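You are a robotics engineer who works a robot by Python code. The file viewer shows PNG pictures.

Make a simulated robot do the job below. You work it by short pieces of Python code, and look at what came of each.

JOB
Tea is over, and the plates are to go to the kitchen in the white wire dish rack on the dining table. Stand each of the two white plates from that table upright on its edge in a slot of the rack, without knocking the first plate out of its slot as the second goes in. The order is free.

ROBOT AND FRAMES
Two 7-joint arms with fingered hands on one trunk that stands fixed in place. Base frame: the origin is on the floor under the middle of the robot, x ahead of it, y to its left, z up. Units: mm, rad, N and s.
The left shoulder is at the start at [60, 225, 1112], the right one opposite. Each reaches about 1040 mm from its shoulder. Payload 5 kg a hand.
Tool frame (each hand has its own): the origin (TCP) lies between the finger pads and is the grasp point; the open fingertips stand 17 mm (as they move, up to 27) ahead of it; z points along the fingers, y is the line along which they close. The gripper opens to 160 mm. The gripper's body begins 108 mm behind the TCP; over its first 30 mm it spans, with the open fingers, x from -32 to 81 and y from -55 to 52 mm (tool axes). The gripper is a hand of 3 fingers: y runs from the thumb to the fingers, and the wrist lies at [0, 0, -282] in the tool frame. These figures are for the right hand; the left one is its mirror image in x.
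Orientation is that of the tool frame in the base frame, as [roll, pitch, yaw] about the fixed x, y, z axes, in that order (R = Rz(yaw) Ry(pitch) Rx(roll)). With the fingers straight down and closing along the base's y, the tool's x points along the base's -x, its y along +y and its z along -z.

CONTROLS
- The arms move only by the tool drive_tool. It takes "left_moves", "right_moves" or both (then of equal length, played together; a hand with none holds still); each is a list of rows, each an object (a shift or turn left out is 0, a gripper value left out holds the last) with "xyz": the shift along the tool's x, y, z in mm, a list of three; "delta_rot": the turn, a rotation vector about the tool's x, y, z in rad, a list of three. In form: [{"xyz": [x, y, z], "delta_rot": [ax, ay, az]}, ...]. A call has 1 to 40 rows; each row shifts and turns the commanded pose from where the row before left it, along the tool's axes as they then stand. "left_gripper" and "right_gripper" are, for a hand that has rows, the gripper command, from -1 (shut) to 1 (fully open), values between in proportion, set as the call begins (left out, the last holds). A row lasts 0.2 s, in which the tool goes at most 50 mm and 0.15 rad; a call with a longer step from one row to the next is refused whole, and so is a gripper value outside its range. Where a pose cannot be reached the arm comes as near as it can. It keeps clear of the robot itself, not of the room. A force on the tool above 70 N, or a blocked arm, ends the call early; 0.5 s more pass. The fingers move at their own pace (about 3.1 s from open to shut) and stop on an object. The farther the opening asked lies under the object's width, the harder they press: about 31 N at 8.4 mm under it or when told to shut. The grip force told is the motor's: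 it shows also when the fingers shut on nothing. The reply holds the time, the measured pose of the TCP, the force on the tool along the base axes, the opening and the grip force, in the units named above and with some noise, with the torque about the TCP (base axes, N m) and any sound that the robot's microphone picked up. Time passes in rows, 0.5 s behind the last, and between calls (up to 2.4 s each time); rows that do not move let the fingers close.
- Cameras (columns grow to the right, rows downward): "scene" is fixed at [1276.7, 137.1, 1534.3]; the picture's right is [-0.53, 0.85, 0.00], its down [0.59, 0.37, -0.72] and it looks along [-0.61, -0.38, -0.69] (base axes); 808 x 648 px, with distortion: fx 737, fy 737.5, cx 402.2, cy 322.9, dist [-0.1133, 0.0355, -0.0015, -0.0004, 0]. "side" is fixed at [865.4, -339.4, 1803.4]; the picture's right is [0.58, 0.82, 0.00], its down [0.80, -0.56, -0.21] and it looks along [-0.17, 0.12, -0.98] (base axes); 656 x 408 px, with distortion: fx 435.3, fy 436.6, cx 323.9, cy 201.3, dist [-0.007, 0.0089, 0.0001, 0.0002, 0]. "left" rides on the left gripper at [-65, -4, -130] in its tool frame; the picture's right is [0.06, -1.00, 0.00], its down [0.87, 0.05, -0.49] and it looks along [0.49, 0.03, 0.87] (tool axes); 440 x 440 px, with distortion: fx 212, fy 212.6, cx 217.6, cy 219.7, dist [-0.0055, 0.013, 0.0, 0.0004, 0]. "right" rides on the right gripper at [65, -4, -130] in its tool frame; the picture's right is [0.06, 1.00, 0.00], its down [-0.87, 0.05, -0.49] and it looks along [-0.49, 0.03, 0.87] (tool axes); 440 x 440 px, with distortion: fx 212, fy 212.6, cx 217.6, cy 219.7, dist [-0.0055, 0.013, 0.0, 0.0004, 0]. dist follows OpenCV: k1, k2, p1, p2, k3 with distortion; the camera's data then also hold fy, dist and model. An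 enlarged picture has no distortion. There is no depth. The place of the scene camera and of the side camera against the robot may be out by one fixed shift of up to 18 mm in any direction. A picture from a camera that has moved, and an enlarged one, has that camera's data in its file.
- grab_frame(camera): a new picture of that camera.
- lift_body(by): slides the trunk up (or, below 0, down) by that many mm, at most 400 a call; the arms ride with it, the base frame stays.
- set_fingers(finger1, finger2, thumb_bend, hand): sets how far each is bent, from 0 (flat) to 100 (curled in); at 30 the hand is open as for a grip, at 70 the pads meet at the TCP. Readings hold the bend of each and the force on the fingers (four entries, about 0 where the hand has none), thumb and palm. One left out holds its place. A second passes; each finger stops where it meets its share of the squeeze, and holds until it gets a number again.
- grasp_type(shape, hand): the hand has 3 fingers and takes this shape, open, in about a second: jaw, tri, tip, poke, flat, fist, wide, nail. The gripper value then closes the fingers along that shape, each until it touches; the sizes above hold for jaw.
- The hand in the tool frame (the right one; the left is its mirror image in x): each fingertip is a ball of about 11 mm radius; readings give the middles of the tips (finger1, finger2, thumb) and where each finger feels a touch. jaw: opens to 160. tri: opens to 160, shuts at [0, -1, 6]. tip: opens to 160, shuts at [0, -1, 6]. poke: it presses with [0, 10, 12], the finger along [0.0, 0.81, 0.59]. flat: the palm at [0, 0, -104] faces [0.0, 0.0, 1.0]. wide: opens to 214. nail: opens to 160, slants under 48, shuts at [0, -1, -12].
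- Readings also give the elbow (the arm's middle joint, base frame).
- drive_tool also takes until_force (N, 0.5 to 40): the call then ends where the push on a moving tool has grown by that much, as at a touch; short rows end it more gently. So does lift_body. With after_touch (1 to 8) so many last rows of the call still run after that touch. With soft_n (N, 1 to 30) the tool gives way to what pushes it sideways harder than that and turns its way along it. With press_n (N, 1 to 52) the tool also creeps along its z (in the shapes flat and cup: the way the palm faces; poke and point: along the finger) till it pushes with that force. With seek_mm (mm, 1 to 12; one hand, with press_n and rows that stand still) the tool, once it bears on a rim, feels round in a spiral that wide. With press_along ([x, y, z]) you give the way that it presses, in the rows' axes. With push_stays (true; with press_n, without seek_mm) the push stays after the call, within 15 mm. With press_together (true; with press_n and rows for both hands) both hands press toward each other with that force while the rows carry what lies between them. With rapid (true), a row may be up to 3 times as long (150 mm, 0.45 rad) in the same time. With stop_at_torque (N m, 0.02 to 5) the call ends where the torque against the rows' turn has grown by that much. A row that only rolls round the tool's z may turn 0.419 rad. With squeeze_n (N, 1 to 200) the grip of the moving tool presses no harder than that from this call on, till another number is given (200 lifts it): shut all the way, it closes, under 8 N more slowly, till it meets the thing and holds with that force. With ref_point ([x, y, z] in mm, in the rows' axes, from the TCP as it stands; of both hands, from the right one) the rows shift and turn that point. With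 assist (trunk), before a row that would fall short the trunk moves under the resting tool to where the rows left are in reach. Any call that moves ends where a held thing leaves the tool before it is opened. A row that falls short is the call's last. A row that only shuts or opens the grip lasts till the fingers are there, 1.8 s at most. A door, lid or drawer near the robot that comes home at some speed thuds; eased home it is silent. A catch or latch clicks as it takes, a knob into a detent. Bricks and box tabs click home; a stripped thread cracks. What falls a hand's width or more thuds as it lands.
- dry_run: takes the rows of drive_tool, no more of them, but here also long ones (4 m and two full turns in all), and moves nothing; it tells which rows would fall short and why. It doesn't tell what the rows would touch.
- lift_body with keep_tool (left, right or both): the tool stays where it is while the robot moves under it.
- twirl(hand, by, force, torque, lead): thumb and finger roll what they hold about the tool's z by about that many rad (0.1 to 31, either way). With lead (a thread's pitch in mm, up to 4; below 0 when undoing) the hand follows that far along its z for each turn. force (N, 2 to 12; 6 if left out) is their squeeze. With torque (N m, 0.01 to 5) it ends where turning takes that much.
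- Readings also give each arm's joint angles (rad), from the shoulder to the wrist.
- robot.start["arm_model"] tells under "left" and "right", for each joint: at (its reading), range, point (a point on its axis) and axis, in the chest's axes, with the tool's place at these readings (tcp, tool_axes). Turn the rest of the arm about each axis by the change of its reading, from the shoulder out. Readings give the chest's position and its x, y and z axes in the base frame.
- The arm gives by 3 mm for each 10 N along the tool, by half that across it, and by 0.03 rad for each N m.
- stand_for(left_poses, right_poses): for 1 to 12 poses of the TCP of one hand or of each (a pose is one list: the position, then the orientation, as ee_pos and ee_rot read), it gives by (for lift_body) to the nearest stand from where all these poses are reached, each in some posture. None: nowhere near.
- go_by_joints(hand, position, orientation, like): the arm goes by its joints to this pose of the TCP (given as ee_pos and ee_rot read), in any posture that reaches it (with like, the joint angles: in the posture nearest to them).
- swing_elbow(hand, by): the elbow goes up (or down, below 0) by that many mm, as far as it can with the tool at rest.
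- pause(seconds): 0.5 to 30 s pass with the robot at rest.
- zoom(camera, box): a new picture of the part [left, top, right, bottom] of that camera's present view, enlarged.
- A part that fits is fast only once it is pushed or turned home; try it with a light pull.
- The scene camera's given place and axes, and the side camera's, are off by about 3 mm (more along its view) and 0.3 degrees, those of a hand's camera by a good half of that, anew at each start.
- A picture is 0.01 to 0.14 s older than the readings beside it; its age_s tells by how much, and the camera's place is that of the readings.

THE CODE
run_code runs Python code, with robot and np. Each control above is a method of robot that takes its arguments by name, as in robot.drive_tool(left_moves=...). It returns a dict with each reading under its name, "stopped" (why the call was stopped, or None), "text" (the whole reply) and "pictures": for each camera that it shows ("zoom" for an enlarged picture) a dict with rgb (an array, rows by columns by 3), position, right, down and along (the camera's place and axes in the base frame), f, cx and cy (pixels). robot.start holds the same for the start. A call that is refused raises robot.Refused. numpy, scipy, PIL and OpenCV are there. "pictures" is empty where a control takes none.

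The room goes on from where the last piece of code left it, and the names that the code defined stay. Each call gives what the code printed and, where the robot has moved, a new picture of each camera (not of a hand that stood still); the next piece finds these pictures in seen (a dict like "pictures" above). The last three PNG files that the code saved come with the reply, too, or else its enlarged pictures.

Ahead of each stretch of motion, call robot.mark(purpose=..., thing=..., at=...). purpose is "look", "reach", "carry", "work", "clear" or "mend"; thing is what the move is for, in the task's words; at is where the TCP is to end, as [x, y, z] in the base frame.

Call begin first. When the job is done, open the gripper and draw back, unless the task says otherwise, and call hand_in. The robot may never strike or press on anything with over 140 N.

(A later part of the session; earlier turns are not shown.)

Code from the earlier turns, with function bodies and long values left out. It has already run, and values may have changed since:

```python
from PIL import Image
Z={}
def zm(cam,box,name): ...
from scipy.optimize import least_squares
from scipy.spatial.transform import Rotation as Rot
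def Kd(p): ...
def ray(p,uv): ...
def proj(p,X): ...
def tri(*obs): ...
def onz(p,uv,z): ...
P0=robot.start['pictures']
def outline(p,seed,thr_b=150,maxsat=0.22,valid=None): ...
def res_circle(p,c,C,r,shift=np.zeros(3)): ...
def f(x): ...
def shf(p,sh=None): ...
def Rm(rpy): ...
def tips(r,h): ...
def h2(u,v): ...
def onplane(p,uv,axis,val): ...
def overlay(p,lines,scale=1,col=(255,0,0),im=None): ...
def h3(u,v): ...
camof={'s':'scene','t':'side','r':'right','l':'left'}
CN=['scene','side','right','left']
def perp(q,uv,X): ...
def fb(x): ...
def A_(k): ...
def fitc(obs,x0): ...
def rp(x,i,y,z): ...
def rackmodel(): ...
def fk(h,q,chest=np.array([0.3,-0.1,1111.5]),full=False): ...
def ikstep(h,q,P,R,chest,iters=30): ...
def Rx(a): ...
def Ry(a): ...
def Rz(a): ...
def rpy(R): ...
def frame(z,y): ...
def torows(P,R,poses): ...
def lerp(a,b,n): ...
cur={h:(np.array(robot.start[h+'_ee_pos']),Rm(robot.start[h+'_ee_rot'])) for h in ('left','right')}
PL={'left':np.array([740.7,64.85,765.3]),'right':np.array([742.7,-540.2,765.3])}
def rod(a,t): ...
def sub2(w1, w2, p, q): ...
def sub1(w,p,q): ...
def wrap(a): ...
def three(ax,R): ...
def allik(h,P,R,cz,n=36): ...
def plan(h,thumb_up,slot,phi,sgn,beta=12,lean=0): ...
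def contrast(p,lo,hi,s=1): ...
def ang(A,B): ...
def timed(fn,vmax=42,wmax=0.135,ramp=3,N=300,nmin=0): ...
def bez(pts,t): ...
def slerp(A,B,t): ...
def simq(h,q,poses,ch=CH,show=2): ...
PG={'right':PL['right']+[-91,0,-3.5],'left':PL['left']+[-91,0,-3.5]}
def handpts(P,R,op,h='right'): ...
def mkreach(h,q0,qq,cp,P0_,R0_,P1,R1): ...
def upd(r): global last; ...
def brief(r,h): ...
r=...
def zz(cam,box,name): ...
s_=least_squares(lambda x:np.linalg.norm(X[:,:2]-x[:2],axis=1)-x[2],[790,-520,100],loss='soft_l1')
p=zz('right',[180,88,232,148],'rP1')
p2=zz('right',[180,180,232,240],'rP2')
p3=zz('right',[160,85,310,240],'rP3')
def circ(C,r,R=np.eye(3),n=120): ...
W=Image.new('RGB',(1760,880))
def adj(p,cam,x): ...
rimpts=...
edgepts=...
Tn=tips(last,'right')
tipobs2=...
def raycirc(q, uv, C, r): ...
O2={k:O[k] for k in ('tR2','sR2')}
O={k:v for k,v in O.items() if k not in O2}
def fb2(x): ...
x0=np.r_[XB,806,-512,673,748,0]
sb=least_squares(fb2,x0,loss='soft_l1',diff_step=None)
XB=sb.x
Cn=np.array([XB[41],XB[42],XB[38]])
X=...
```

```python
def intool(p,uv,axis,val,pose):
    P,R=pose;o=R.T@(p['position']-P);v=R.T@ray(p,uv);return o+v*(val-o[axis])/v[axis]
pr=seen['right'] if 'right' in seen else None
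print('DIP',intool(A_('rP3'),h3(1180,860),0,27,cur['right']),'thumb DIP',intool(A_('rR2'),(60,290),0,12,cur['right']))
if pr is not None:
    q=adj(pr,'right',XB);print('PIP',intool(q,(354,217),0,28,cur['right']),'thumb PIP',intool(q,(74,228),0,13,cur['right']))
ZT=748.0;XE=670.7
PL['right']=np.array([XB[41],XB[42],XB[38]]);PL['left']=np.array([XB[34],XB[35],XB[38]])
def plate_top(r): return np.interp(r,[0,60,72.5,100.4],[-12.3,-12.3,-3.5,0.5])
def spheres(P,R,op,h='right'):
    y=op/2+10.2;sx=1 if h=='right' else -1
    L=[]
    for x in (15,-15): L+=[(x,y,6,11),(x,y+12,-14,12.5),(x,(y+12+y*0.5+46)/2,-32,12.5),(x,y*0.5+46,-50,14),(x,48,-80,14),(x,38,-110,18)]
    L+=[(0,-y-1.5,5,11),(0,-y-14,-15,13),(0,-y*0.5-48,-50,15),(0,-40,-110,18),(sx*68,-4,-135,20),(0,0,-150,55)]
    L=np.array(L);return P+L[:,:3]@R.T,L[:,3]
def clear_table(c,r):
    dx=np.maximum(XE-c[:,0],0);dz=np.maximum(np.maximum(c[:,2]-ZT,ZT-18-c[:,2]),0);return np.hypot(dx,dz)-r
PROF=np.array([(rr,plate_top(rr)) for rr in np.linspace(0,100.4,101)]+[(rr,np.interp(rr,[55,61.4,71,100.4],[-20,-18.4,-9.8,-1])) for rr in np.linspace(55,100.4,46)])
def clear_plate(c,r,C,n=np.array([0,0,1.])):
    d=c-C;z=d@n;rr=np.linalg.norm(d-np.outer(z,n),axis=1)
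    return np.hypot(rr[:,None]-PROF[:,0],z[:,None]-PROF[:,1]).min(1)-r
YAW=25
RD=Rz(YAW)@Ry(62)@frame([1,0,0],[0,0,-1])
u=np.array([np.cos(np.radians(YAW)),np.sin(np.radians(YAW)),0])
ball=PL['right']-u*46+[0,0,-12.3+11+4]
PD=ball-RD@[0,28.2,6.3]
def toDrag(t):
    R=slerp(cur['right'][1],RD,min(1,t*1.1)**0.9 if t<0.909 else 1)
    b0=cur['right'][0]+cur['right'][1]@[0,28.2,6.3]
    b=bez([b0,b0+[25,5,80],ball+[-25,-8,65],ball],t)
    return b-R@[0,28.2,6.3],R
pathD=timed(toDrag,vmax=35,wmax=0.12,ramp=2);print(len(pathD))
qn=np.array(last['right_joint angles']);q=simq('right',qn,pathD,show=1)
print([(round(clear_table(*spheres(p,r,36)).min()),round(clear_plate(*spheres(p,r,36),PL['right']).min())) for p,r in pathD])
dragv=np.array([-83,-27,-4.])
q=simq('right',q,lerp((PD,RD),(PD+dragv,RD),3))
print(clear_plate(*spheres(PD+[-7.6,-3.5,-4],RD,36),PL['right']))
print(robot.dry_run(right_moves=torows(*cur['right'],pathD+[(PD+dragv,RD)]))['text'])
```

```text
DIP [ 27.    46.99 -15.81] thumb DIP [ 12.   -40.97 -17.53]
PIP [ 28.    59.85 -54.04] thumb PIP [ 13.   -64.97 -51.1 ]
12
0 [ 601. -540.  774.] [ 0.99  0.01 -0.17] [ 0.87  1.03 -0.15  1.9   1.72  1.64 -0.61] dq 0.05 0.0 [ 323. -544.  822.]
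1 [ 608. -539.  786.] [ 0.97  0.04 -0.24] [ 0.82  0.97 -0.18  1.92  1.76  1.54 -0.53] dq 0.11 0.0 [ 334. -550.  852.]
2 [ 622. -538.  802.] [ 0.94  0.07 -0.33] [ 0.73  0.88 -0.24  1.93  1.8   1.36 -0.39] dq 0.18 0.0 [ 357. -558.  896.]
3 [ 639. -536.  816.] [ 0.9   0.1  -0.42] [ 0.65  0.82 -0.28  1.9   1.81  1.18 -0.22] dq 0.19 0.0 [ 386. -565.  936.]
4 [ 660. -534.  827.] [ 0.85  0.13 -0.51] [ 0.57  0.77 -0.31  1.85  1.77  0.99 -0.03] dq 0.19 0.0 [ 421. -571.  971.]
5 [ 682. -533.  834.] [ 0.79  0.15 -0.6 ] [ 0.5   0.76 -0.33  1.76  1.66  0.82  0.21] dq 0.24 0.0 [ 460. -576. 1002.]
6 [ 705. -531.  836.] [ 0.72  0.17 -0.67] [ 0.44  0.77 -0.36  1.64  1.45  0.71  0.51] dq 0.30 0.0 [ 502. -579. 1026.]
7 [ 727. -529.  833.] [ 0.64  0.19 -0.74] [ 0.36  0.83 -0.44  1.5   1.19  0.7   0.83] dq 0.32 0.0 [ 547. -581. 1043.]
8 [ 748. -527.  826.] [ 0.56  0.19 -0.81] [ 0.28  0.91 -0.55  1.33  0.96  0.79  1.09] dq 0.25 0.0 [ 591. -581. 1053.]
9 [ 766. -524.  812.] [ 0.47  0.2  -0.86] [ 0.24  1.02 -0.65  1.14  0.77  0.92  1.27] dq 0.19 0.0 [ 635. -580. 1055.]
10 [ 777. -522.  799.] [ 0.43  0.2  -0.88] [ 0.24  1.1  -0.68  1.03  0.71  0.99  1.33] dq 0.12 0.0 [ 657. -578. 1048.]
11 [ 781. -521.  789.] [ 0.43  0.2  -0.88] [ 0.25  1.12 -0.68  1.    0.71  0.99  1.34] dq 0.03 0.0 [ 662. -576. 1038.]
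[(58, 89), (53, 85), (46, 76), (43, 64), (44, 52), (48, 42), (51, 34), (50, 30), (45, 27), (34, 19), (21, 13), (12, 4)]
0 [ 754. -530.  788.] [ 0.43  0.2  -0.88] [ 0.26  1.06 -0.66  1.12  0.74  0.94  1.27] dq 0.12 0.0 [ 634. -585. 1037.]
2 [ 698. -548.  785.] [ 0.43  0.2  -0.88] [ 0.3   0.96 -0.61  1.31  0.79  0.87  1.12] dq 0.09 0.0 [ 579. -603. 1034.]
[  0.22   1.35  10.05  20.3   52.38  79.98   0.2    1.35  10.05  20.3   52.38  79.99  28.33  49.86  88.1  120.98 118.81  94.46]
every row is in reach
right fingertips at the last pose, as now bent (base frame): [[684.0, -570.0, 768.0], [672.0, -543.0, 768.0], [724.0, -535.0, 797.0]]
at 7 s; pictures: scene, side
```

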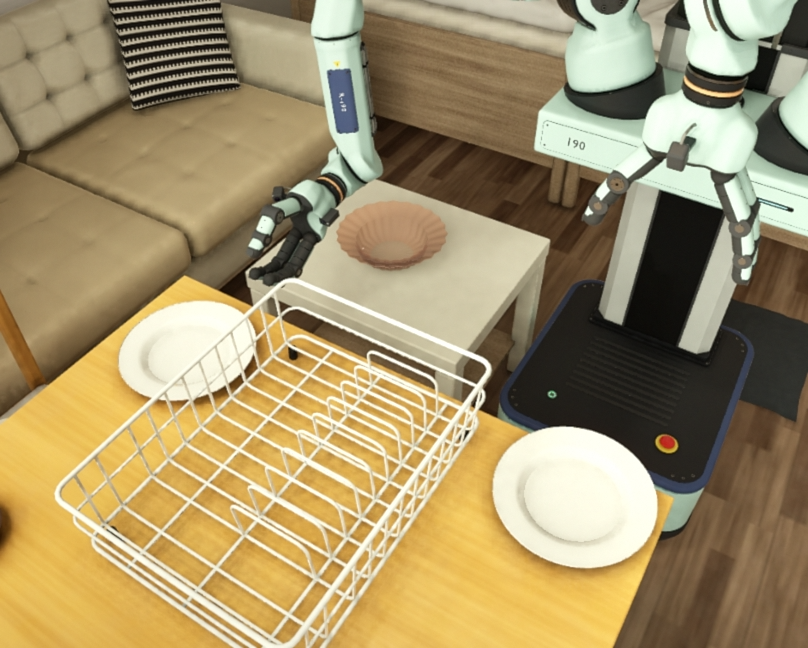

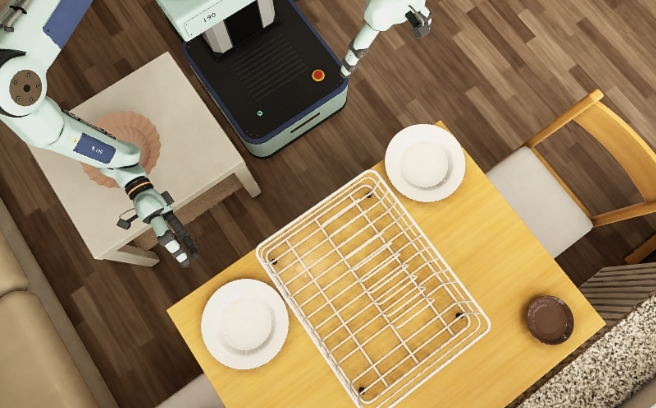

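```python
def findplate(C0,name='tmp'):
    q=adj(P0['side'],'side',XB);u,v=proj(q,C0)[0]
    box=[int(max(0,u-70)),int(max(0,v-62)),int(min(656,u+70)),int(min(408,v+62))]
    p=zz('side',box,name);q=adj(p,'side',XB);sd=proj(q,C0)[0].astype(int)
    c=outline(p,sd,130,0.3);X=onz(q,c,XB[38])
    s_=least_squares(lambda x:np.linalg.norm(X[:,:2]-x[:2],axis=1)-x[2],[C0[0],C0[1],100],loss='cauchy')
    return np.r_[s_.x[:2],XB[38]],s_.x[2],np.median(abs(s_.fun))
X=onz(A_('tR2'),O2['tR2'],XB[38]);print(least_squares(lambda x:np.linalg.norm(X[:,:2]-x[:2],axis=1)-x[2],[790,-520,100],loss='soft_l1').x)
print(findplate(PL['right'],'tR3'),findplate(PL['left'],'tL3'))
X=onz(A_('tL'),O['tL'],XB[38]);print(least_squares(lambda x:np.linalg.norm(X[:,:2]-x[:2],axis=1)-x[2],[740,60,100],loss='soft_l1').x)
print(robot.grab_frame(camera='side')['text'])
```

```text
[ 803.26 -510.36   99.52]
(array([ 803.33, -510.16,  767.8 ]), np.float64(99.62140803539056), np.float64(0.19125182195129042)) (array([739.39,  64.24, 767.8 ]), np.float64(99.93669989798241), np.float64(0.2952127960635522))
[739.35  64.21  99.78]
taken
at 7 s; pictures: tR3.png, tL3.png
```

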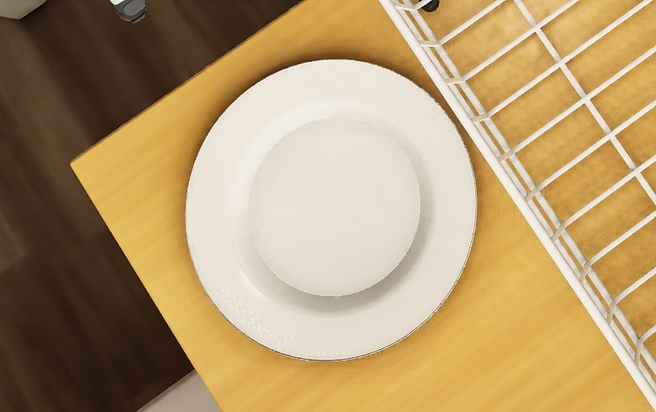

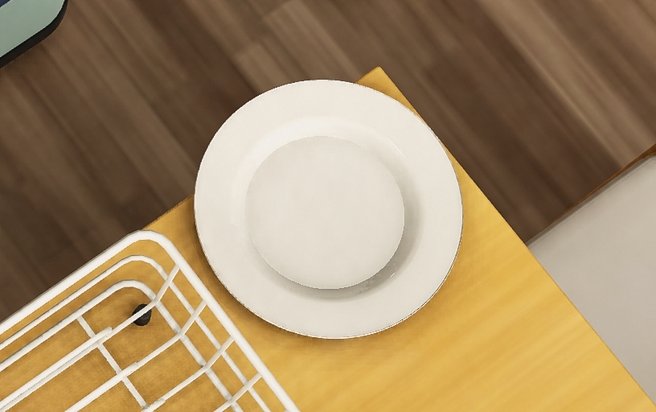

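```python
def spheres(P,R,op,h='right'):
    y=op/2+10.2;sx=1 if h=='right' else -1
    a=np.radians(40+(36-op)*0.35);dy,dz=29*np.sin(a),29*np.cos(a);yp=60+(op-36)*0.17
    L=[]
    for x in (15,-15): L+=[(x,y,6,11),(x,y+dy,6-dz,12.5),(x,(y+dy+yp)/2,(6-dz-54)/2,12.5),(x,yp,-54,14),(x,(yp+38)/2,-82,14),(x,38,-110,18)]
    L+=[(0,-y-1.5,5,11),(0,-y-dy,5-dz,13),(0,-yp-5,-51,15),(0,-40,-110,18),(sx*68,-4,-135,20),(0,0,-150,55)]
    L=np.array(L);return P+L[:,:3]@R.T,L[:,3]
YAW=28
RD=Rz(YAW)@Ry(60)@frame([1,0,0],[0,0,-1])
u=np.array([np.cos(np.radians(YAW)),np.sin(np.radians(YAW)),0])
ball=PL['right']-u*47+[0,0,-12.3+11+11]
BT=np.array([0,50.2,6.3]);PD=ball-RD@BT
def toDrag(t):
    R=slerp(cur['right'][1],RD,np.sin(t*np.pi/2)*0.5+t*0.5)
    R=Rz(6*np.sin(np.pi*t))@R
    b0=cur['right'][0]+cur['right'][1]@BT
    b=bez([b0,b0+[20,5,95],ball+[-35,-10,55],ball],t)
    return b-R@BT,R
pathD=timed(toDrag,vmax=35,wmax=0.11,ramp=2);print(len(pathD))
q=simq('right',qn,pathD,show=2)
print([(round(clear_table(*spheres(p,r,80)).min()),round(clear_plate(*spheres(p,r,80),PL['right']).min())) for p,r in pathD])
print(clear_plate(*spheres(PD+[-6.5,-3.5,-11],RD,80),PL['right']))
rows=torows(*cur['right'],pathD);d=robot.dry_run(right_moves=rows);print(d['text'])
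if 'every row is in reach' in d['text']:
    robot.mark(purpose='reach',thing='well of the right white plate, to draw it back to the table edge',at=[float(v) for v in PD])
    r=upd(robot.drive_tool(right_moves=rows,right_gripper=0.0));brief(r,'right');print(PD,tips(r,'right'))
```

```text
12
0 [ 601. -540.  775.] [ 0.99  0.02 -0.17] [ 0.87  1.03 -0.15  1.89  1.71  1.65 -0.61] dq 0.05 0.0 [ 323. -546.  822.]
2 [ 620. -537.  805.] [ 0.95  0.12 -0.3 ] [ 0.76  0.9  -0.23  1.9   1.71  1.4  -0.38] dq 0.15 0.0 [ 353. -569.  890.]
4 [ 651. -532.  831.] [ 0.86  0.21 -0.46] [ 0.62  0.79 -0.32  1.82  1.62  1.11 -0.05] dq 0.18 0.0 [ 408. -591.  961.]
6 [ 692. -527.  846.] [ 0.74  0.27 -0.61] [ 0.47  0.78 -0.39  1.64  1.36  0.9   0.38] dq 0.23 0.0 [ 483. -601. 1019.]
8 [ 744. -521.  844.] [ 0.59  0.27 -0.76] [ 0.31  0.89 -0.54  1.35  0.99  0.9   0.89] dq 0.25 0.0 [ 577. -598. 1058.]
10 [ 791. -515.  817.] [ 0.46  0.24 -0.85] [ 0.24  1.1  -0.69  0.99  0.76  1.05  1.24] dq 0.14 0.0 [ 661. -583. 1057.]
11 [ 797. -514.  808.] [ 0.44  0.23 -0.87] [ 0.24  1.14 -0.71  0.93  0.73  1.08  1.29] dq 0.07 0.0 [ 673. -580. 1052.]
[(61, 96), (56, 95), (47, 84), (40, 73), (37, 61), (39, 49), (43, 39), (48, 32), (48, 27), (39, 22), (27, 16), (19, 11)]
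[  0.19   5.56  17.19  27.78  59.41  87.05   0.2    5.56  17.2   27.78  59.41  87.05  52.08  78.2  106.96 134.93 127.7  104.06]
every row is in reach
right fingertips at the last pose, as now bent (base frame): [[785.0, -536.0, 791.0], [771.0, -510.0, 791.0], [822.0, -500.0, 821.0]]
t 10.0 stopped None
time_s: 10.0
right_ee_pos: [795.6, -513.9, 809.3]
right_ee_rot: [-2.618, 0.002, -1.083]
right_contact_force: [0.3, 0.3, 0.1]
right_wrist_torque: [0.02, 0.02, 0.02]
right_width: 79.6
right_finger_force: 0.1
right_shape: jaw
right_bend: [50.0, 50.0, 50.0]
right_finger forces: [0.1, 0.0, 0.0, 0.0, 0.1, 0.0]
right_fingertips: [[15.3, 49.6, 6.2], [-14.5, 49.8, 5.8], [-0.1, -52.0, 5.1]]
right_joint angles: [0.239, 1.134, -0.723, 0.932, 0.735, 1.086, 1.288]
right_elbow: [417.4, -379.5, 1206.1]
right joints allow a turn about the tool's z of: [1.92, -4.887]
trunk travel left (down, up): [-500.0, 90.0]
chest position: [-0.0, -1.0, 1110.2]
chest axes: [[1.0, 0.0, -0.0001], [0.0, 1.0, 0.0001], [0.0001, -0.0001, 1.0]]
[ 797.39 -513.58  808.06] [[ 767.54 -546.04  779.1 ]
 [ 753.24 -519.89  779.41]
 [ 837.61 -491.55  830.88]]
at 10 s; pictures: scene, right, side
```

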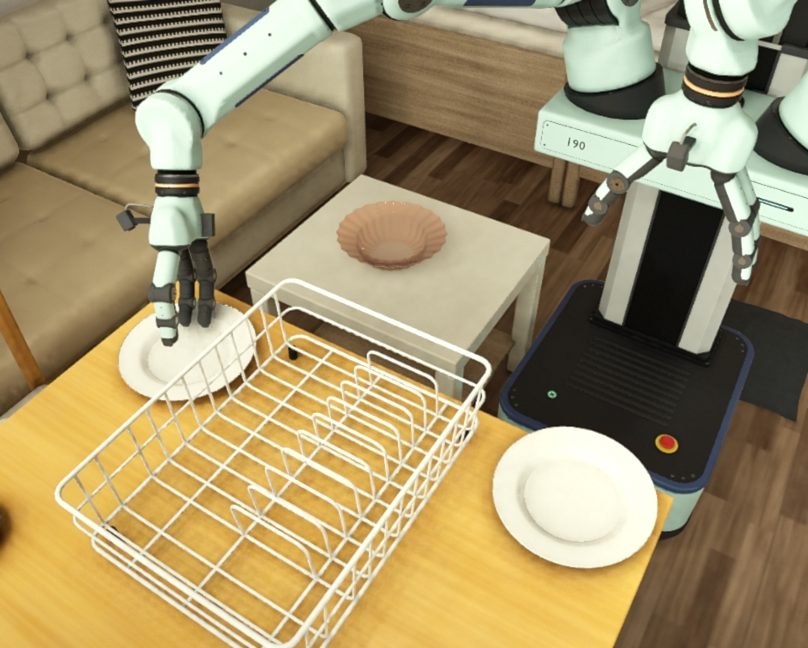

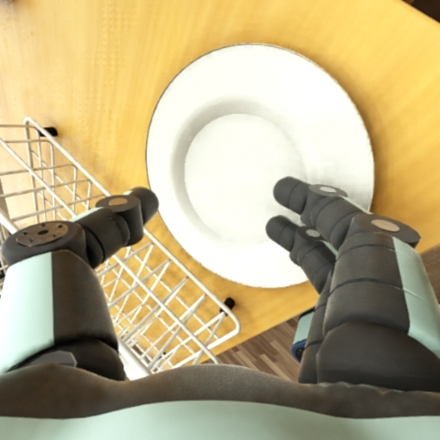

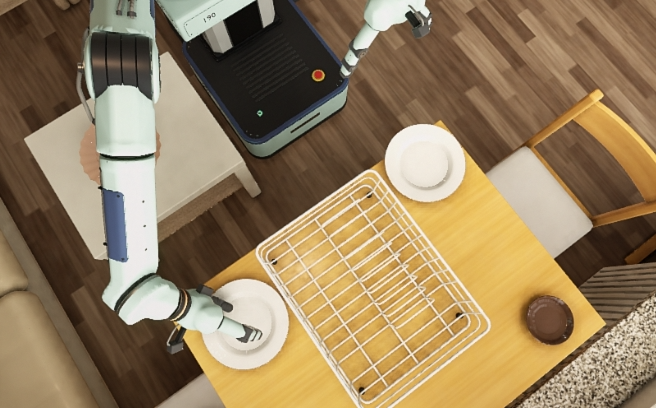

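```python
q=adj(seen['right'],'right',XB)
im=overlay(q,[circ(PL['right'],100.4),circ(PL['right']-[0,0,12.3],60)]+rackmodel(),2);im.save('o.png')
Z['rTop']=seen['right']
P,R=cur['right']
dv=np.array([-78,-30,0.])
v=np.array([1,2,3,3,3,3,3,3,2,1.]);v/=v.sum()
rows=[{'xyz':[0,0,0]} for i in range(5)]+[{'xyz':[float(a) for a in R.T@dv*k]} for k in v]
robot.mark(purpose='work',thing='draw the right white plate back to the table edge',at=[float(a) for a in P+dv+[0,0,-12]])
r=upd(robot.drive_tool(right_moves=rows,press_n=4,press_along=[float(a) for a in R.T@[0,0,-1]]));brief(r,'right');print(tips(r,'right'))
```

```text
t 13.5 stopped None
time_s: 13.5
right_ee_pos: [720.2, -543.5, 799.9]
right_ee_rot: [-2.616, 0.001, -1.082]
right_contact_force: [2.4, 1.2, 4.4]
right_wrist_torque: [-0.09, 0.18, -0.04]
right_width: 81.2
right_finger_force: 0.0
right_shape: jaw
right_bend: [49.0, 50.0, 50.0]
right_finger forces: [2.5, 3.2, 0.0, 0.0, 0.0, 0.0]
right_fingertips: [[15.6, 53.1, 7.1], [-15.4, 50.6, 6.2], [-0.1, -52.0, 5.1]]
right_touch: [[14.6, 66.0, 3.3], [-16.8, 65.0, 3.1], -]
right_joint angles: [0.281, 0.988, -0.66, 1.23, 0.798, 0.977, 1.075]
right_elbow: [391.2, -402.7, 1251.0]
right joints allow a turn about the tool's z of: [2.094, -5.061]
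trunk travel left (down, up): [-500.0, 90.0]
chest position: [-0.1, -0.8, 1110.3]
chest axes: [[1.0, 0.0, 0.0], [0.0, 1.0, -0.0001], [0.0, 0.0001, 1.0]]
[[ 690.1  -577.14  767.1 ]
 [ 677.06 -548.97  769.16]
 [ 762.14 -521.11  821.58]]
at 13 s; pictures: scene, right, side, o.png
```

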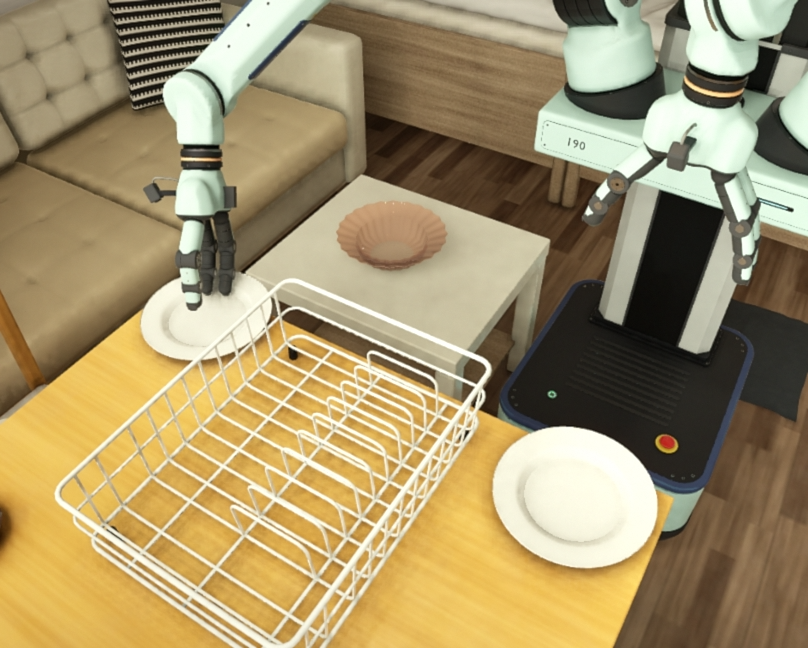

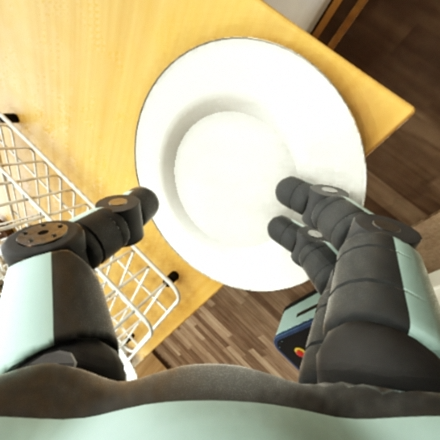

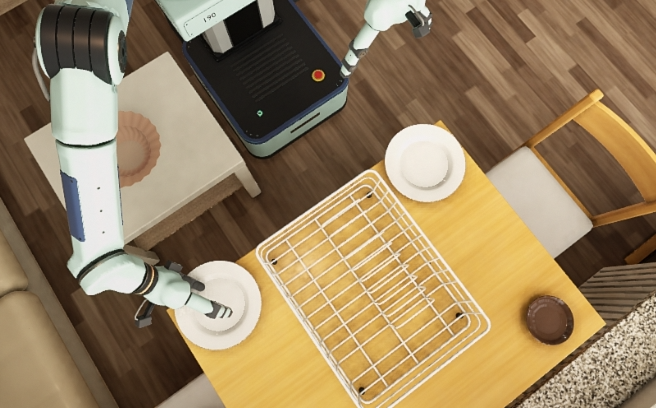

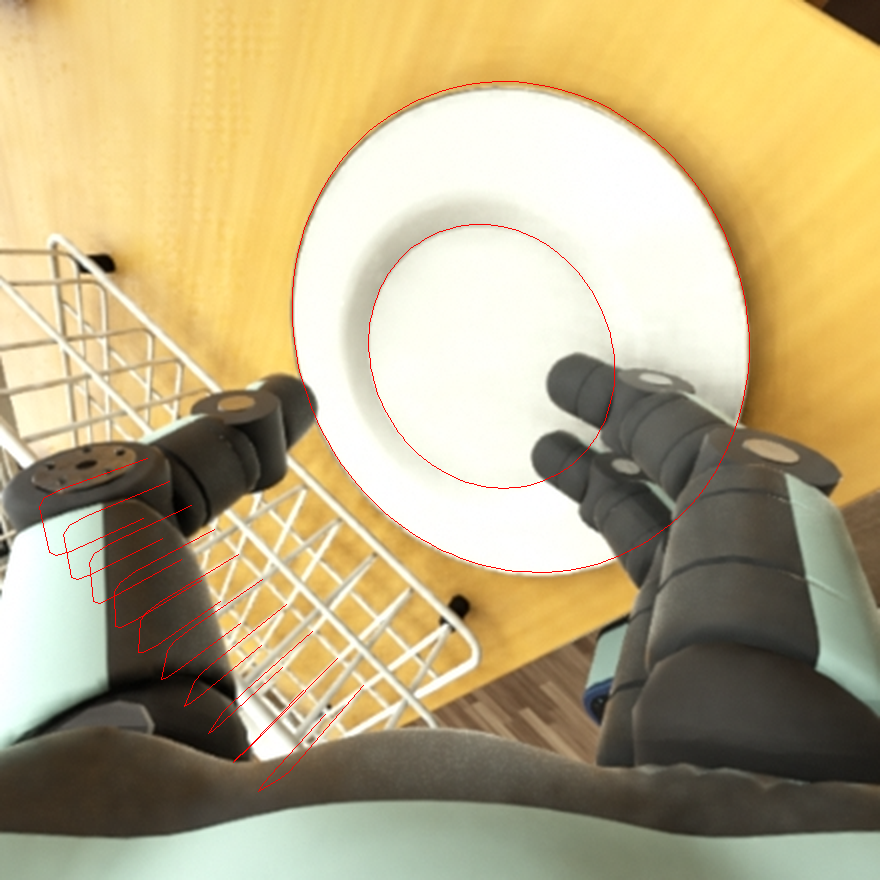

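```python
print(findplate(np.array([732,-540,767.8]),'tR4'))
def fitplate_hand(p,cam,seed,z,C0,valid=None,thr=200,sat=0.12):
    q=adj(p,cam,XB);c=outline(p,seed,thr,sat,valid);X=onz(q,c,z)
    s_=least_squares(lambda x:np.linalg.norm(X[:,:2]-x[:2],axis=1)-x[2],[C0[0],C0[1],100],loss='cauchy');return s_.x,np.median(abs(s_.fun))
print(fitplate_hand(Z['rTop'],'right',(240,150),767.8,[803,-510]))
print(fitplate_hand(seen['right'],'right',(240,150),767.8,[732,-540]))
Z['rTop2']=seen['right']
q=adj(seen['right'],'right',XB);print('corner',onz(q,(415,109),748),onz(q,(200,301),748))
```

```text
(array([ 619.42, -518.66,  767.8 ]), np.float64(179.76473188530503), np.float64(36.34545638110126))
(array([ 802.5 , -509.78,   99.19]), np.float64(0.31982902276867264))
(array([ 731.09, -539.06,   99.34]), np.float64(0.3197239985075129))
corner [ 670.82 -649.06  748.  ] [ 675.37 -370.81  748.  ]
at 13 s; pictures: tR4.png
```

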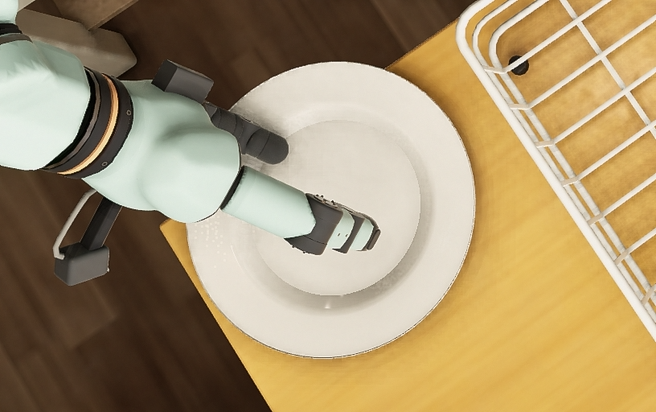

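```python
PL['right']=np.array([731.3,-539.2,767.8])
BETA=4;RG=Ry(BETA)@frame([1,0,0],[0,0,-1])
PG['right']=PL['right']+[-81.1,0,-5.7]
Ppre=PG['right']-RG[:,2]*48
P,R=cur['right'];BT=np.array([0,40,6.2])
b0=P+R@BT;b1=Ppre+RG@BT
def toPre(t):
    s=t*t*(3-2*t)*0.5+0.5*t**1.3
    Rr=Rz(6*np.sin(np.pi*s))@slerp(R,RG,s)
    b=bez([b0,b0+[3,1,62],[590,-548,815],[582,-541,730],b1],t)
    return b-Rr@BT,Rr
pathP=timed(toPre,vmax=25,wmax=0.11,ramp=2);print(len(pathP))
qn=np.array(last['right_joint angles']);q=simq('right',qn,pathP,show=2)
for op in (80,36): print([(round(clear_table(*spheres(p,r,op)).min()),round(clear_plate(*spheres(p,r,op),PL['right']).min())) for p,r in pathP])
print([(round(clear_table(*spheres(p,r,36)).min()),round(clear_plate(*spheres(p,r,36),PL['right']).min())) for p,r in lerp((Ppre,RG),(PG['right'],RG),5)])
rows=torows(*cur['right'],pathP);d=robot.dry_run(right_moves=rows);print(d['text'])
```

```text
13
0 [ 720. -543.  808.] [ 0.45  0.24 -0.86] [ 0.28  0.97 -0.66  1.24  0.8   0.98  1.07] dq 0.01 0.0 [ 593. -610. 1051.]
2 [ 694. -542.  836.] [ 0.56  0.26 -0.79] [ 0.35  0.83 -0.54  1.45  0.96  0.89  0.84] dq 0.18 0.0 [ 536. -614. 1058.]
4 [ 653. -540.  834.] [ 0.71  0.27 -0.64] [ 0.56  0.74 -0.34  1.68  1.28  0.89  0.36] dq 0.24 0.0 [ 452. -617. 1016.]
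6 [ 623. -540.  817.] [ 0.84  0.25 -0.48] [ 0.75  0.78 -0.22  1.81  1.5   1.07 -0.05] dq 0.19 0.0 [ 386. -610.  953.]
8 [ 604. -540.  795.] [ 0.93  0.17 -0.32] [ 0.89  0.89 -0.12  1.87  1.6   1.31 -0.36] dq 0.14 0.0 [ 341. -589.  884.]
10 [ 598. -540.  773.] [ 0.99  0.06 -0.15] [ 1.    1.04 -0.02  1.86  1.63  1.54 -0.6 ] dq 0.11 0.0 [ 320. -557.  815.]
12 [ 602. -539.  765.] [ 1.   -0.   -0.07] [ 1.04  1.12  0.04  1.83  1.63  1.64 -0.7 ] dq 0.03 0.0 [ 321. -539.  785.]
[(18, 10), (31, 18), (42, 24), (44, 20), (47, 13), (50, 8), (54, 12), (58, 20), (62, 30), (64, 38), (63, 45), (60, 43), (57, 41)]
[(29, 22), (43, 34), (54, 40), (56, 36), (55, 29), (55, 22), (55, 15), (57, 13), (58, 17), (60, 23), (59, 28), (56, 25), (53, 23)]
[(44, 17), (34, 14), (25, 14), (15, 15), (5, 12)]
every row is in reach
right fingertips at the last pose, as now bent (base frame): [[603.0, -554.0, 710.0], [602.0, -524.0, 712.0], [609.0, -539.0, 814.0]]
at 13 s; pictures: scene, side
```

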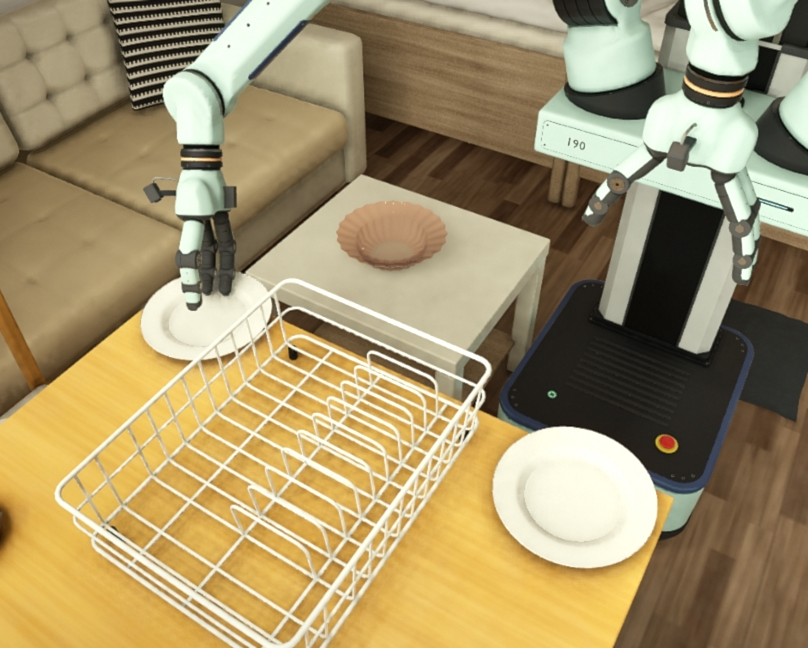

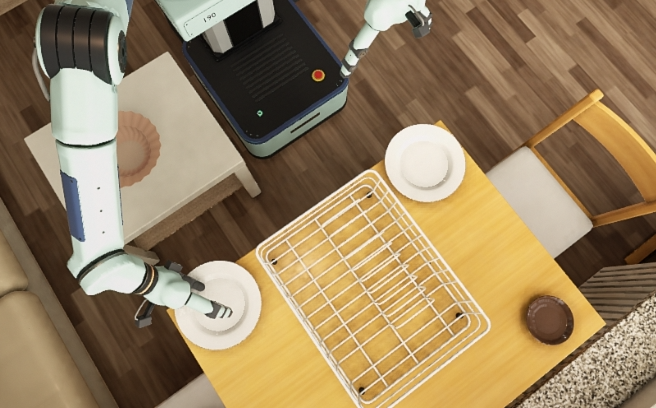

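```python
def toPre(t):
    s=t*t*(3-2*t)*0.5+0.5*t**1.3
    Rr=Rz(6*np.sin(np.pi*s))@slerp(R,RG,s)
    b=bez([b0,b0+[3,1,62],[583,-548,825],[578,-541,732],b1],t)
    return b-Rr@BT,Rr
pathP=timed(toPre,vmax=25,wmax=0.11,ramp=2)
print([round(clear_plate(*spheres(p,r_,36),PL['right']).min()) for p,r_ in pathP])
robot.mark(purpose='reach',thing='rim of the right white plate',at=[float(v) for v in PG['right']])
r=upd(robot.drive_tool(right_moves=torows(*cur['right'],pathP),right_gripper=-0.55));brief(r,'right');print(Ppre,rpy(RG))
print(findplate(PL['right'],'tR5'))
p=zz('right',[130,60,310,290],'rG')
q=adj(p,'right',XB);C=PL['right']
overlay(q,[circ(C,100.4),circ(C-[0,0,9.8],71),circ(C-[0,0,18.4],61.4),[[XE,-651,ZT],[XE,-400,ZT]]],3).save('o.png')
```

```text
[22, 35, 41, 40, 33, 27, 20, 18, 20, 24, 28, 26, 23]
t 16.5 stopped None
time_s: 16.5
right_ee_pos: [601.3, -539.6, 762.4]
right_ee_rot: [-1.64, -0.001, -1.572]
right_contact_force: [-0.3, 0.0, -0.1]
right_wrist_torque: [0.01, -0.05, -0.01]
right_width: 35.7
right_finger_force: 0.1
right_shape: jaw
right_bend: [61.0, 61.0, 61.0]
right_finger forces: [0.0, 0.0, 0.0, 0.0, 0.0, 0.0]
right_fingertips: [[15.0, 27.8, 5.4], [-15.3, 27.4, 7.3], [0.4, -30.3, 5.8]]
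right_joint angles: [1.021, 1.122, 0.023, 1.831, 1.634, 1.663, -0.705]
right_elbow: [259.2, -574.8, 1132.7]
right joints allow a turn about the tool's z of: [3.665, -2.269]
trunk travel left (down, up): [-498.0, 92.0]
chest position: [-0.0, -1.1, 1110.3]
chest axes: [[1.0, 0.0, -0.0001], [0.0, 1.0, 0.0002], [0.0001, -0.0002, 1.0]]
[ 602.32 -539.2   765.45] [-1.64  0.   -1.57]
(array([ 731.08, -537.97,  767.8 ]), np.float64(99.72829080679814), np.float64(0.22259715625459364))
at 17 s; pictures: scene, right, side, tR5.png, rG.png, o.png
```

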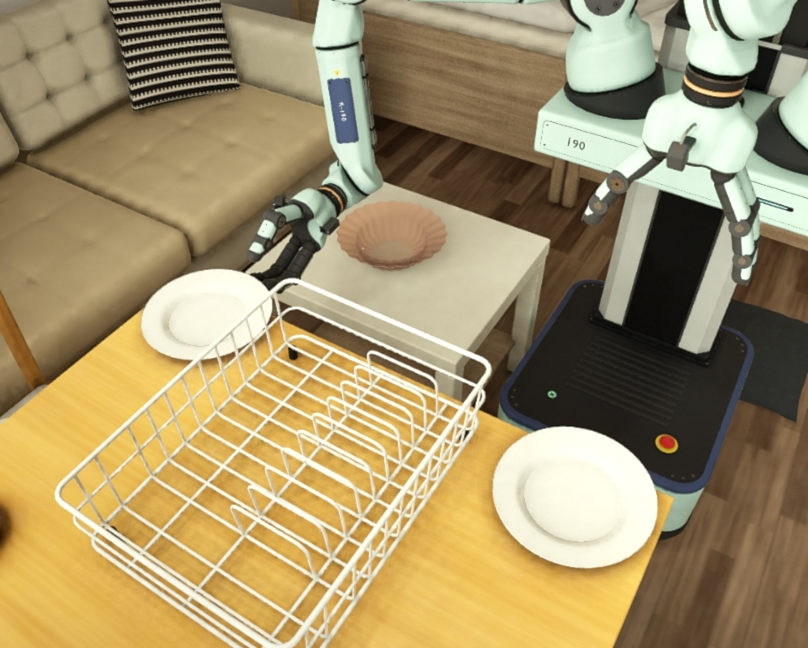

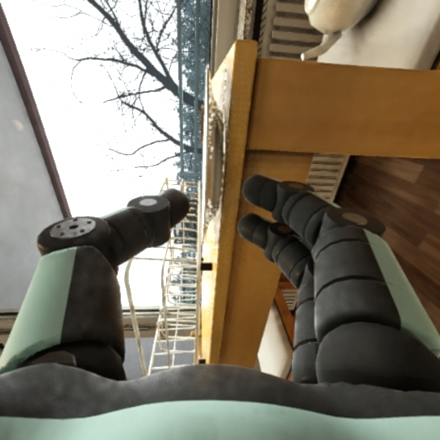

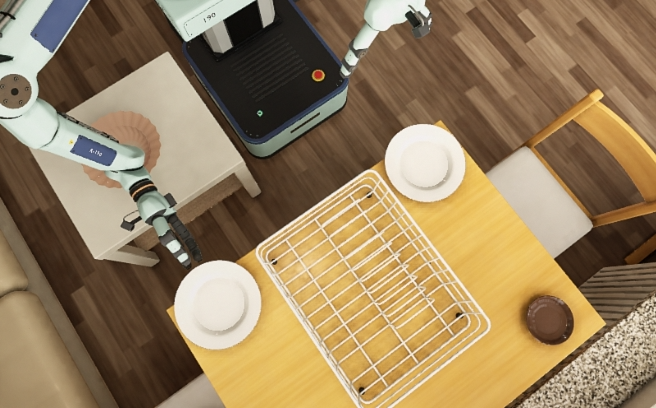

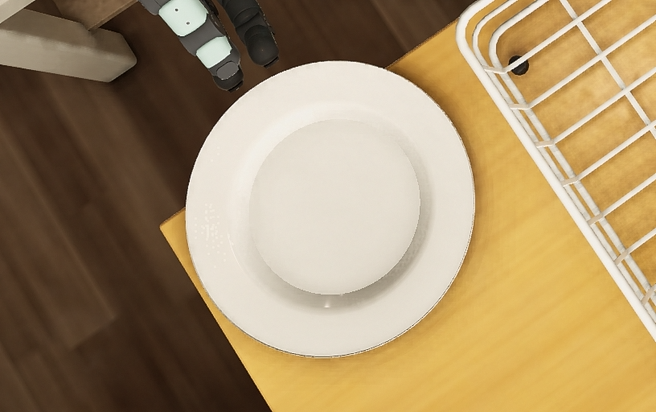

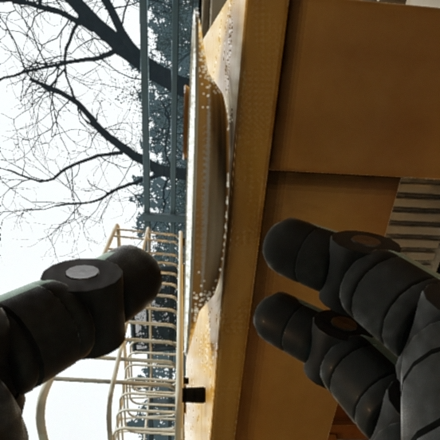

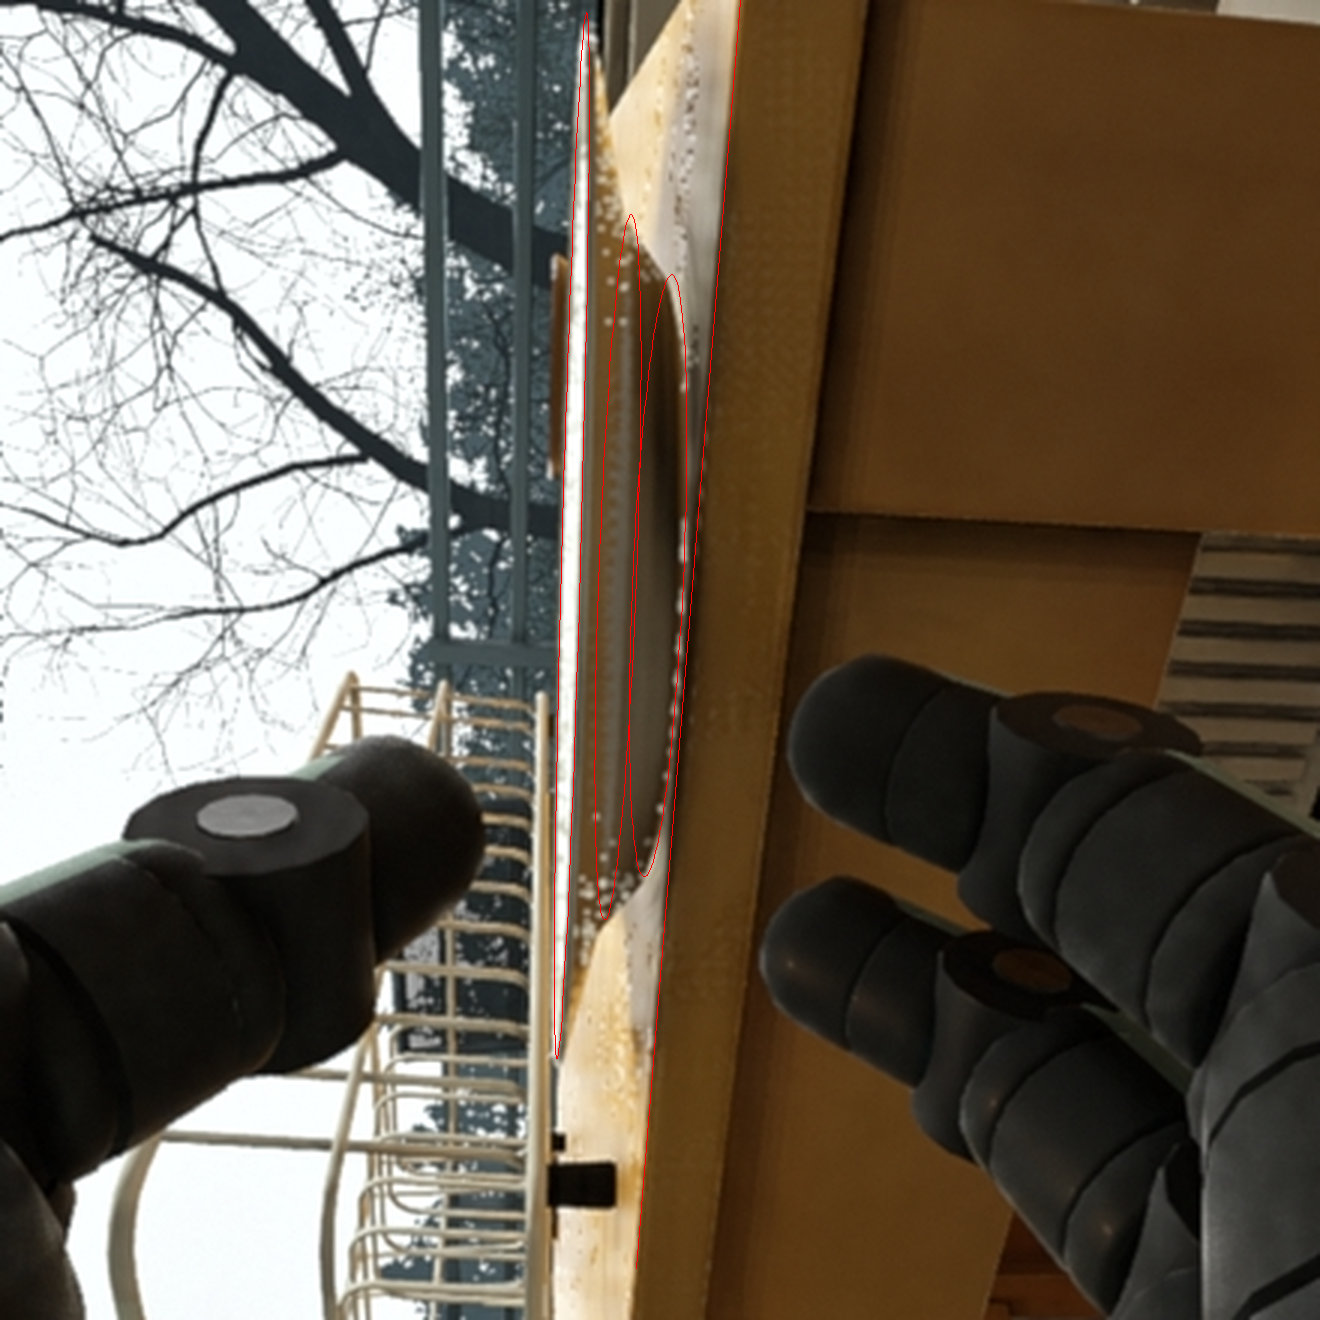

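```python
PL['right']=np.array([731.1,-538.5,767.8]);PG['right']=PL['right']+[-81.1,0,-5.7]
a=cur['right'];b=(PG['right'],RG)
path=timed(lambda t:(a[0]+(b[0]-a[0])*t,slerp(a[1],b[1],t)),vmax=14,ramp=2)
r=upd(robot.drive_tool(right_moves=torows(*a,path)));brief(r,'right')
if r['stopped'] is None and np.linalg.norm(r['right_contact_force'])<3:
    r=upd(robot.drive_tool(right_moves=[{'xyz':[0,0,0]}]*3,right_gripper=-1));brief(r,'right')
p=zz('right',[110,40,330,290],'rG2')
q=adj(p,'right',XB);C=PL['right']
overlay(q,[circ(C,100.4),circ(C-[0,0,18.4],61.4),[[XE,-651,ZT],[XE,-400,ZT]]],2).save('o.png')
```

```text
t 18.2 stopped None
time_s: 18.2
right_ee_pos: [648.6, -538.2, 762.7]
right_ee_rot: [-1.64, 0.0, -1.572]
right_contact_force: [-0.2, -0.4, 0.5]
right_wrist_torque: [-0.01, 0.06, 0.03]
right_width: 35.7
right_finger_force: 0.1
right_shape: jaw
right_bend: [61.0, 61.0, 61.0]
right_finger forces: [0.1, 0.0, 0.0, 0.0, 0.0, 0.0]
right_fingertips: [[15.0, 27.8, 5.4], [-15.3, 27.4, 7.3], [0.4, -30.3, 5.8]]
right_joint angles: [0.944, 1.145, 0.03, 1.735, 1.731, 1.585, -0.627]
right_elbow: [285.3, -558.7, 1128.6]
right joints allow a turn about the tool's z of: [3.665, -2.443]
trunk travel left (down, up): [-498.0, 92.0]
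chest position: [-0.1, -1.1, 1110.2]
chest axes: [[1.0, 0.0, 0.0], [0.0, 1.0, 0.0002], [0.0, -0.0002, 1.0]]
t 20.3 stopped None
time_s: 20.3
right_ee_pos: [648.5, -538.0, 762.2]
right_ee_rot: [-1.644, 0.0, -1.573]
right_contact_force: [0.1, 0.7, 0.4]
right_mean force: [0.05, 0.01, 0.27]
right_wrist_torque: [0.02, 0.17, -0.01]
right_width: 1.5
right_finger_force: 31.2
right_shape: jaw
right_bend: [71.0, 71.0, 69.0]
right_finger forces: [12.9, 14.3, 0.0, 0.1, 27.0, 0.0]
right_fingertips: [[14.9, 8.2, 4.9], [-14.0, 9.5, 5.8], [0.2, -11.9, 3.8]]
right_touch: [[15.3, 0.1, 6.0], [-11.9, 3.9, 12.1], [0.7, -2.9, 2.9]]
right_joint angles: [0.942, 1.143, 0.028, 1.738, 1.737, 1.58, -0.625]
right_elbow: [285.4, -556.7, 1127.6]
right joints allow a turn about the tool's z of: [3.665, -2.443]
trunk travel left (down, up): [-498.0, 92.0]
chest position: [-0.0, -1.0, 1110.2]
chest axes: [[1.0, 0.0, -0.0001], [0.0, 1.0, 0.0001], [0.0001, -0.0001, 1.0]]
at 20 s; pictures: scene, right, side, rG2.png, o.png
```

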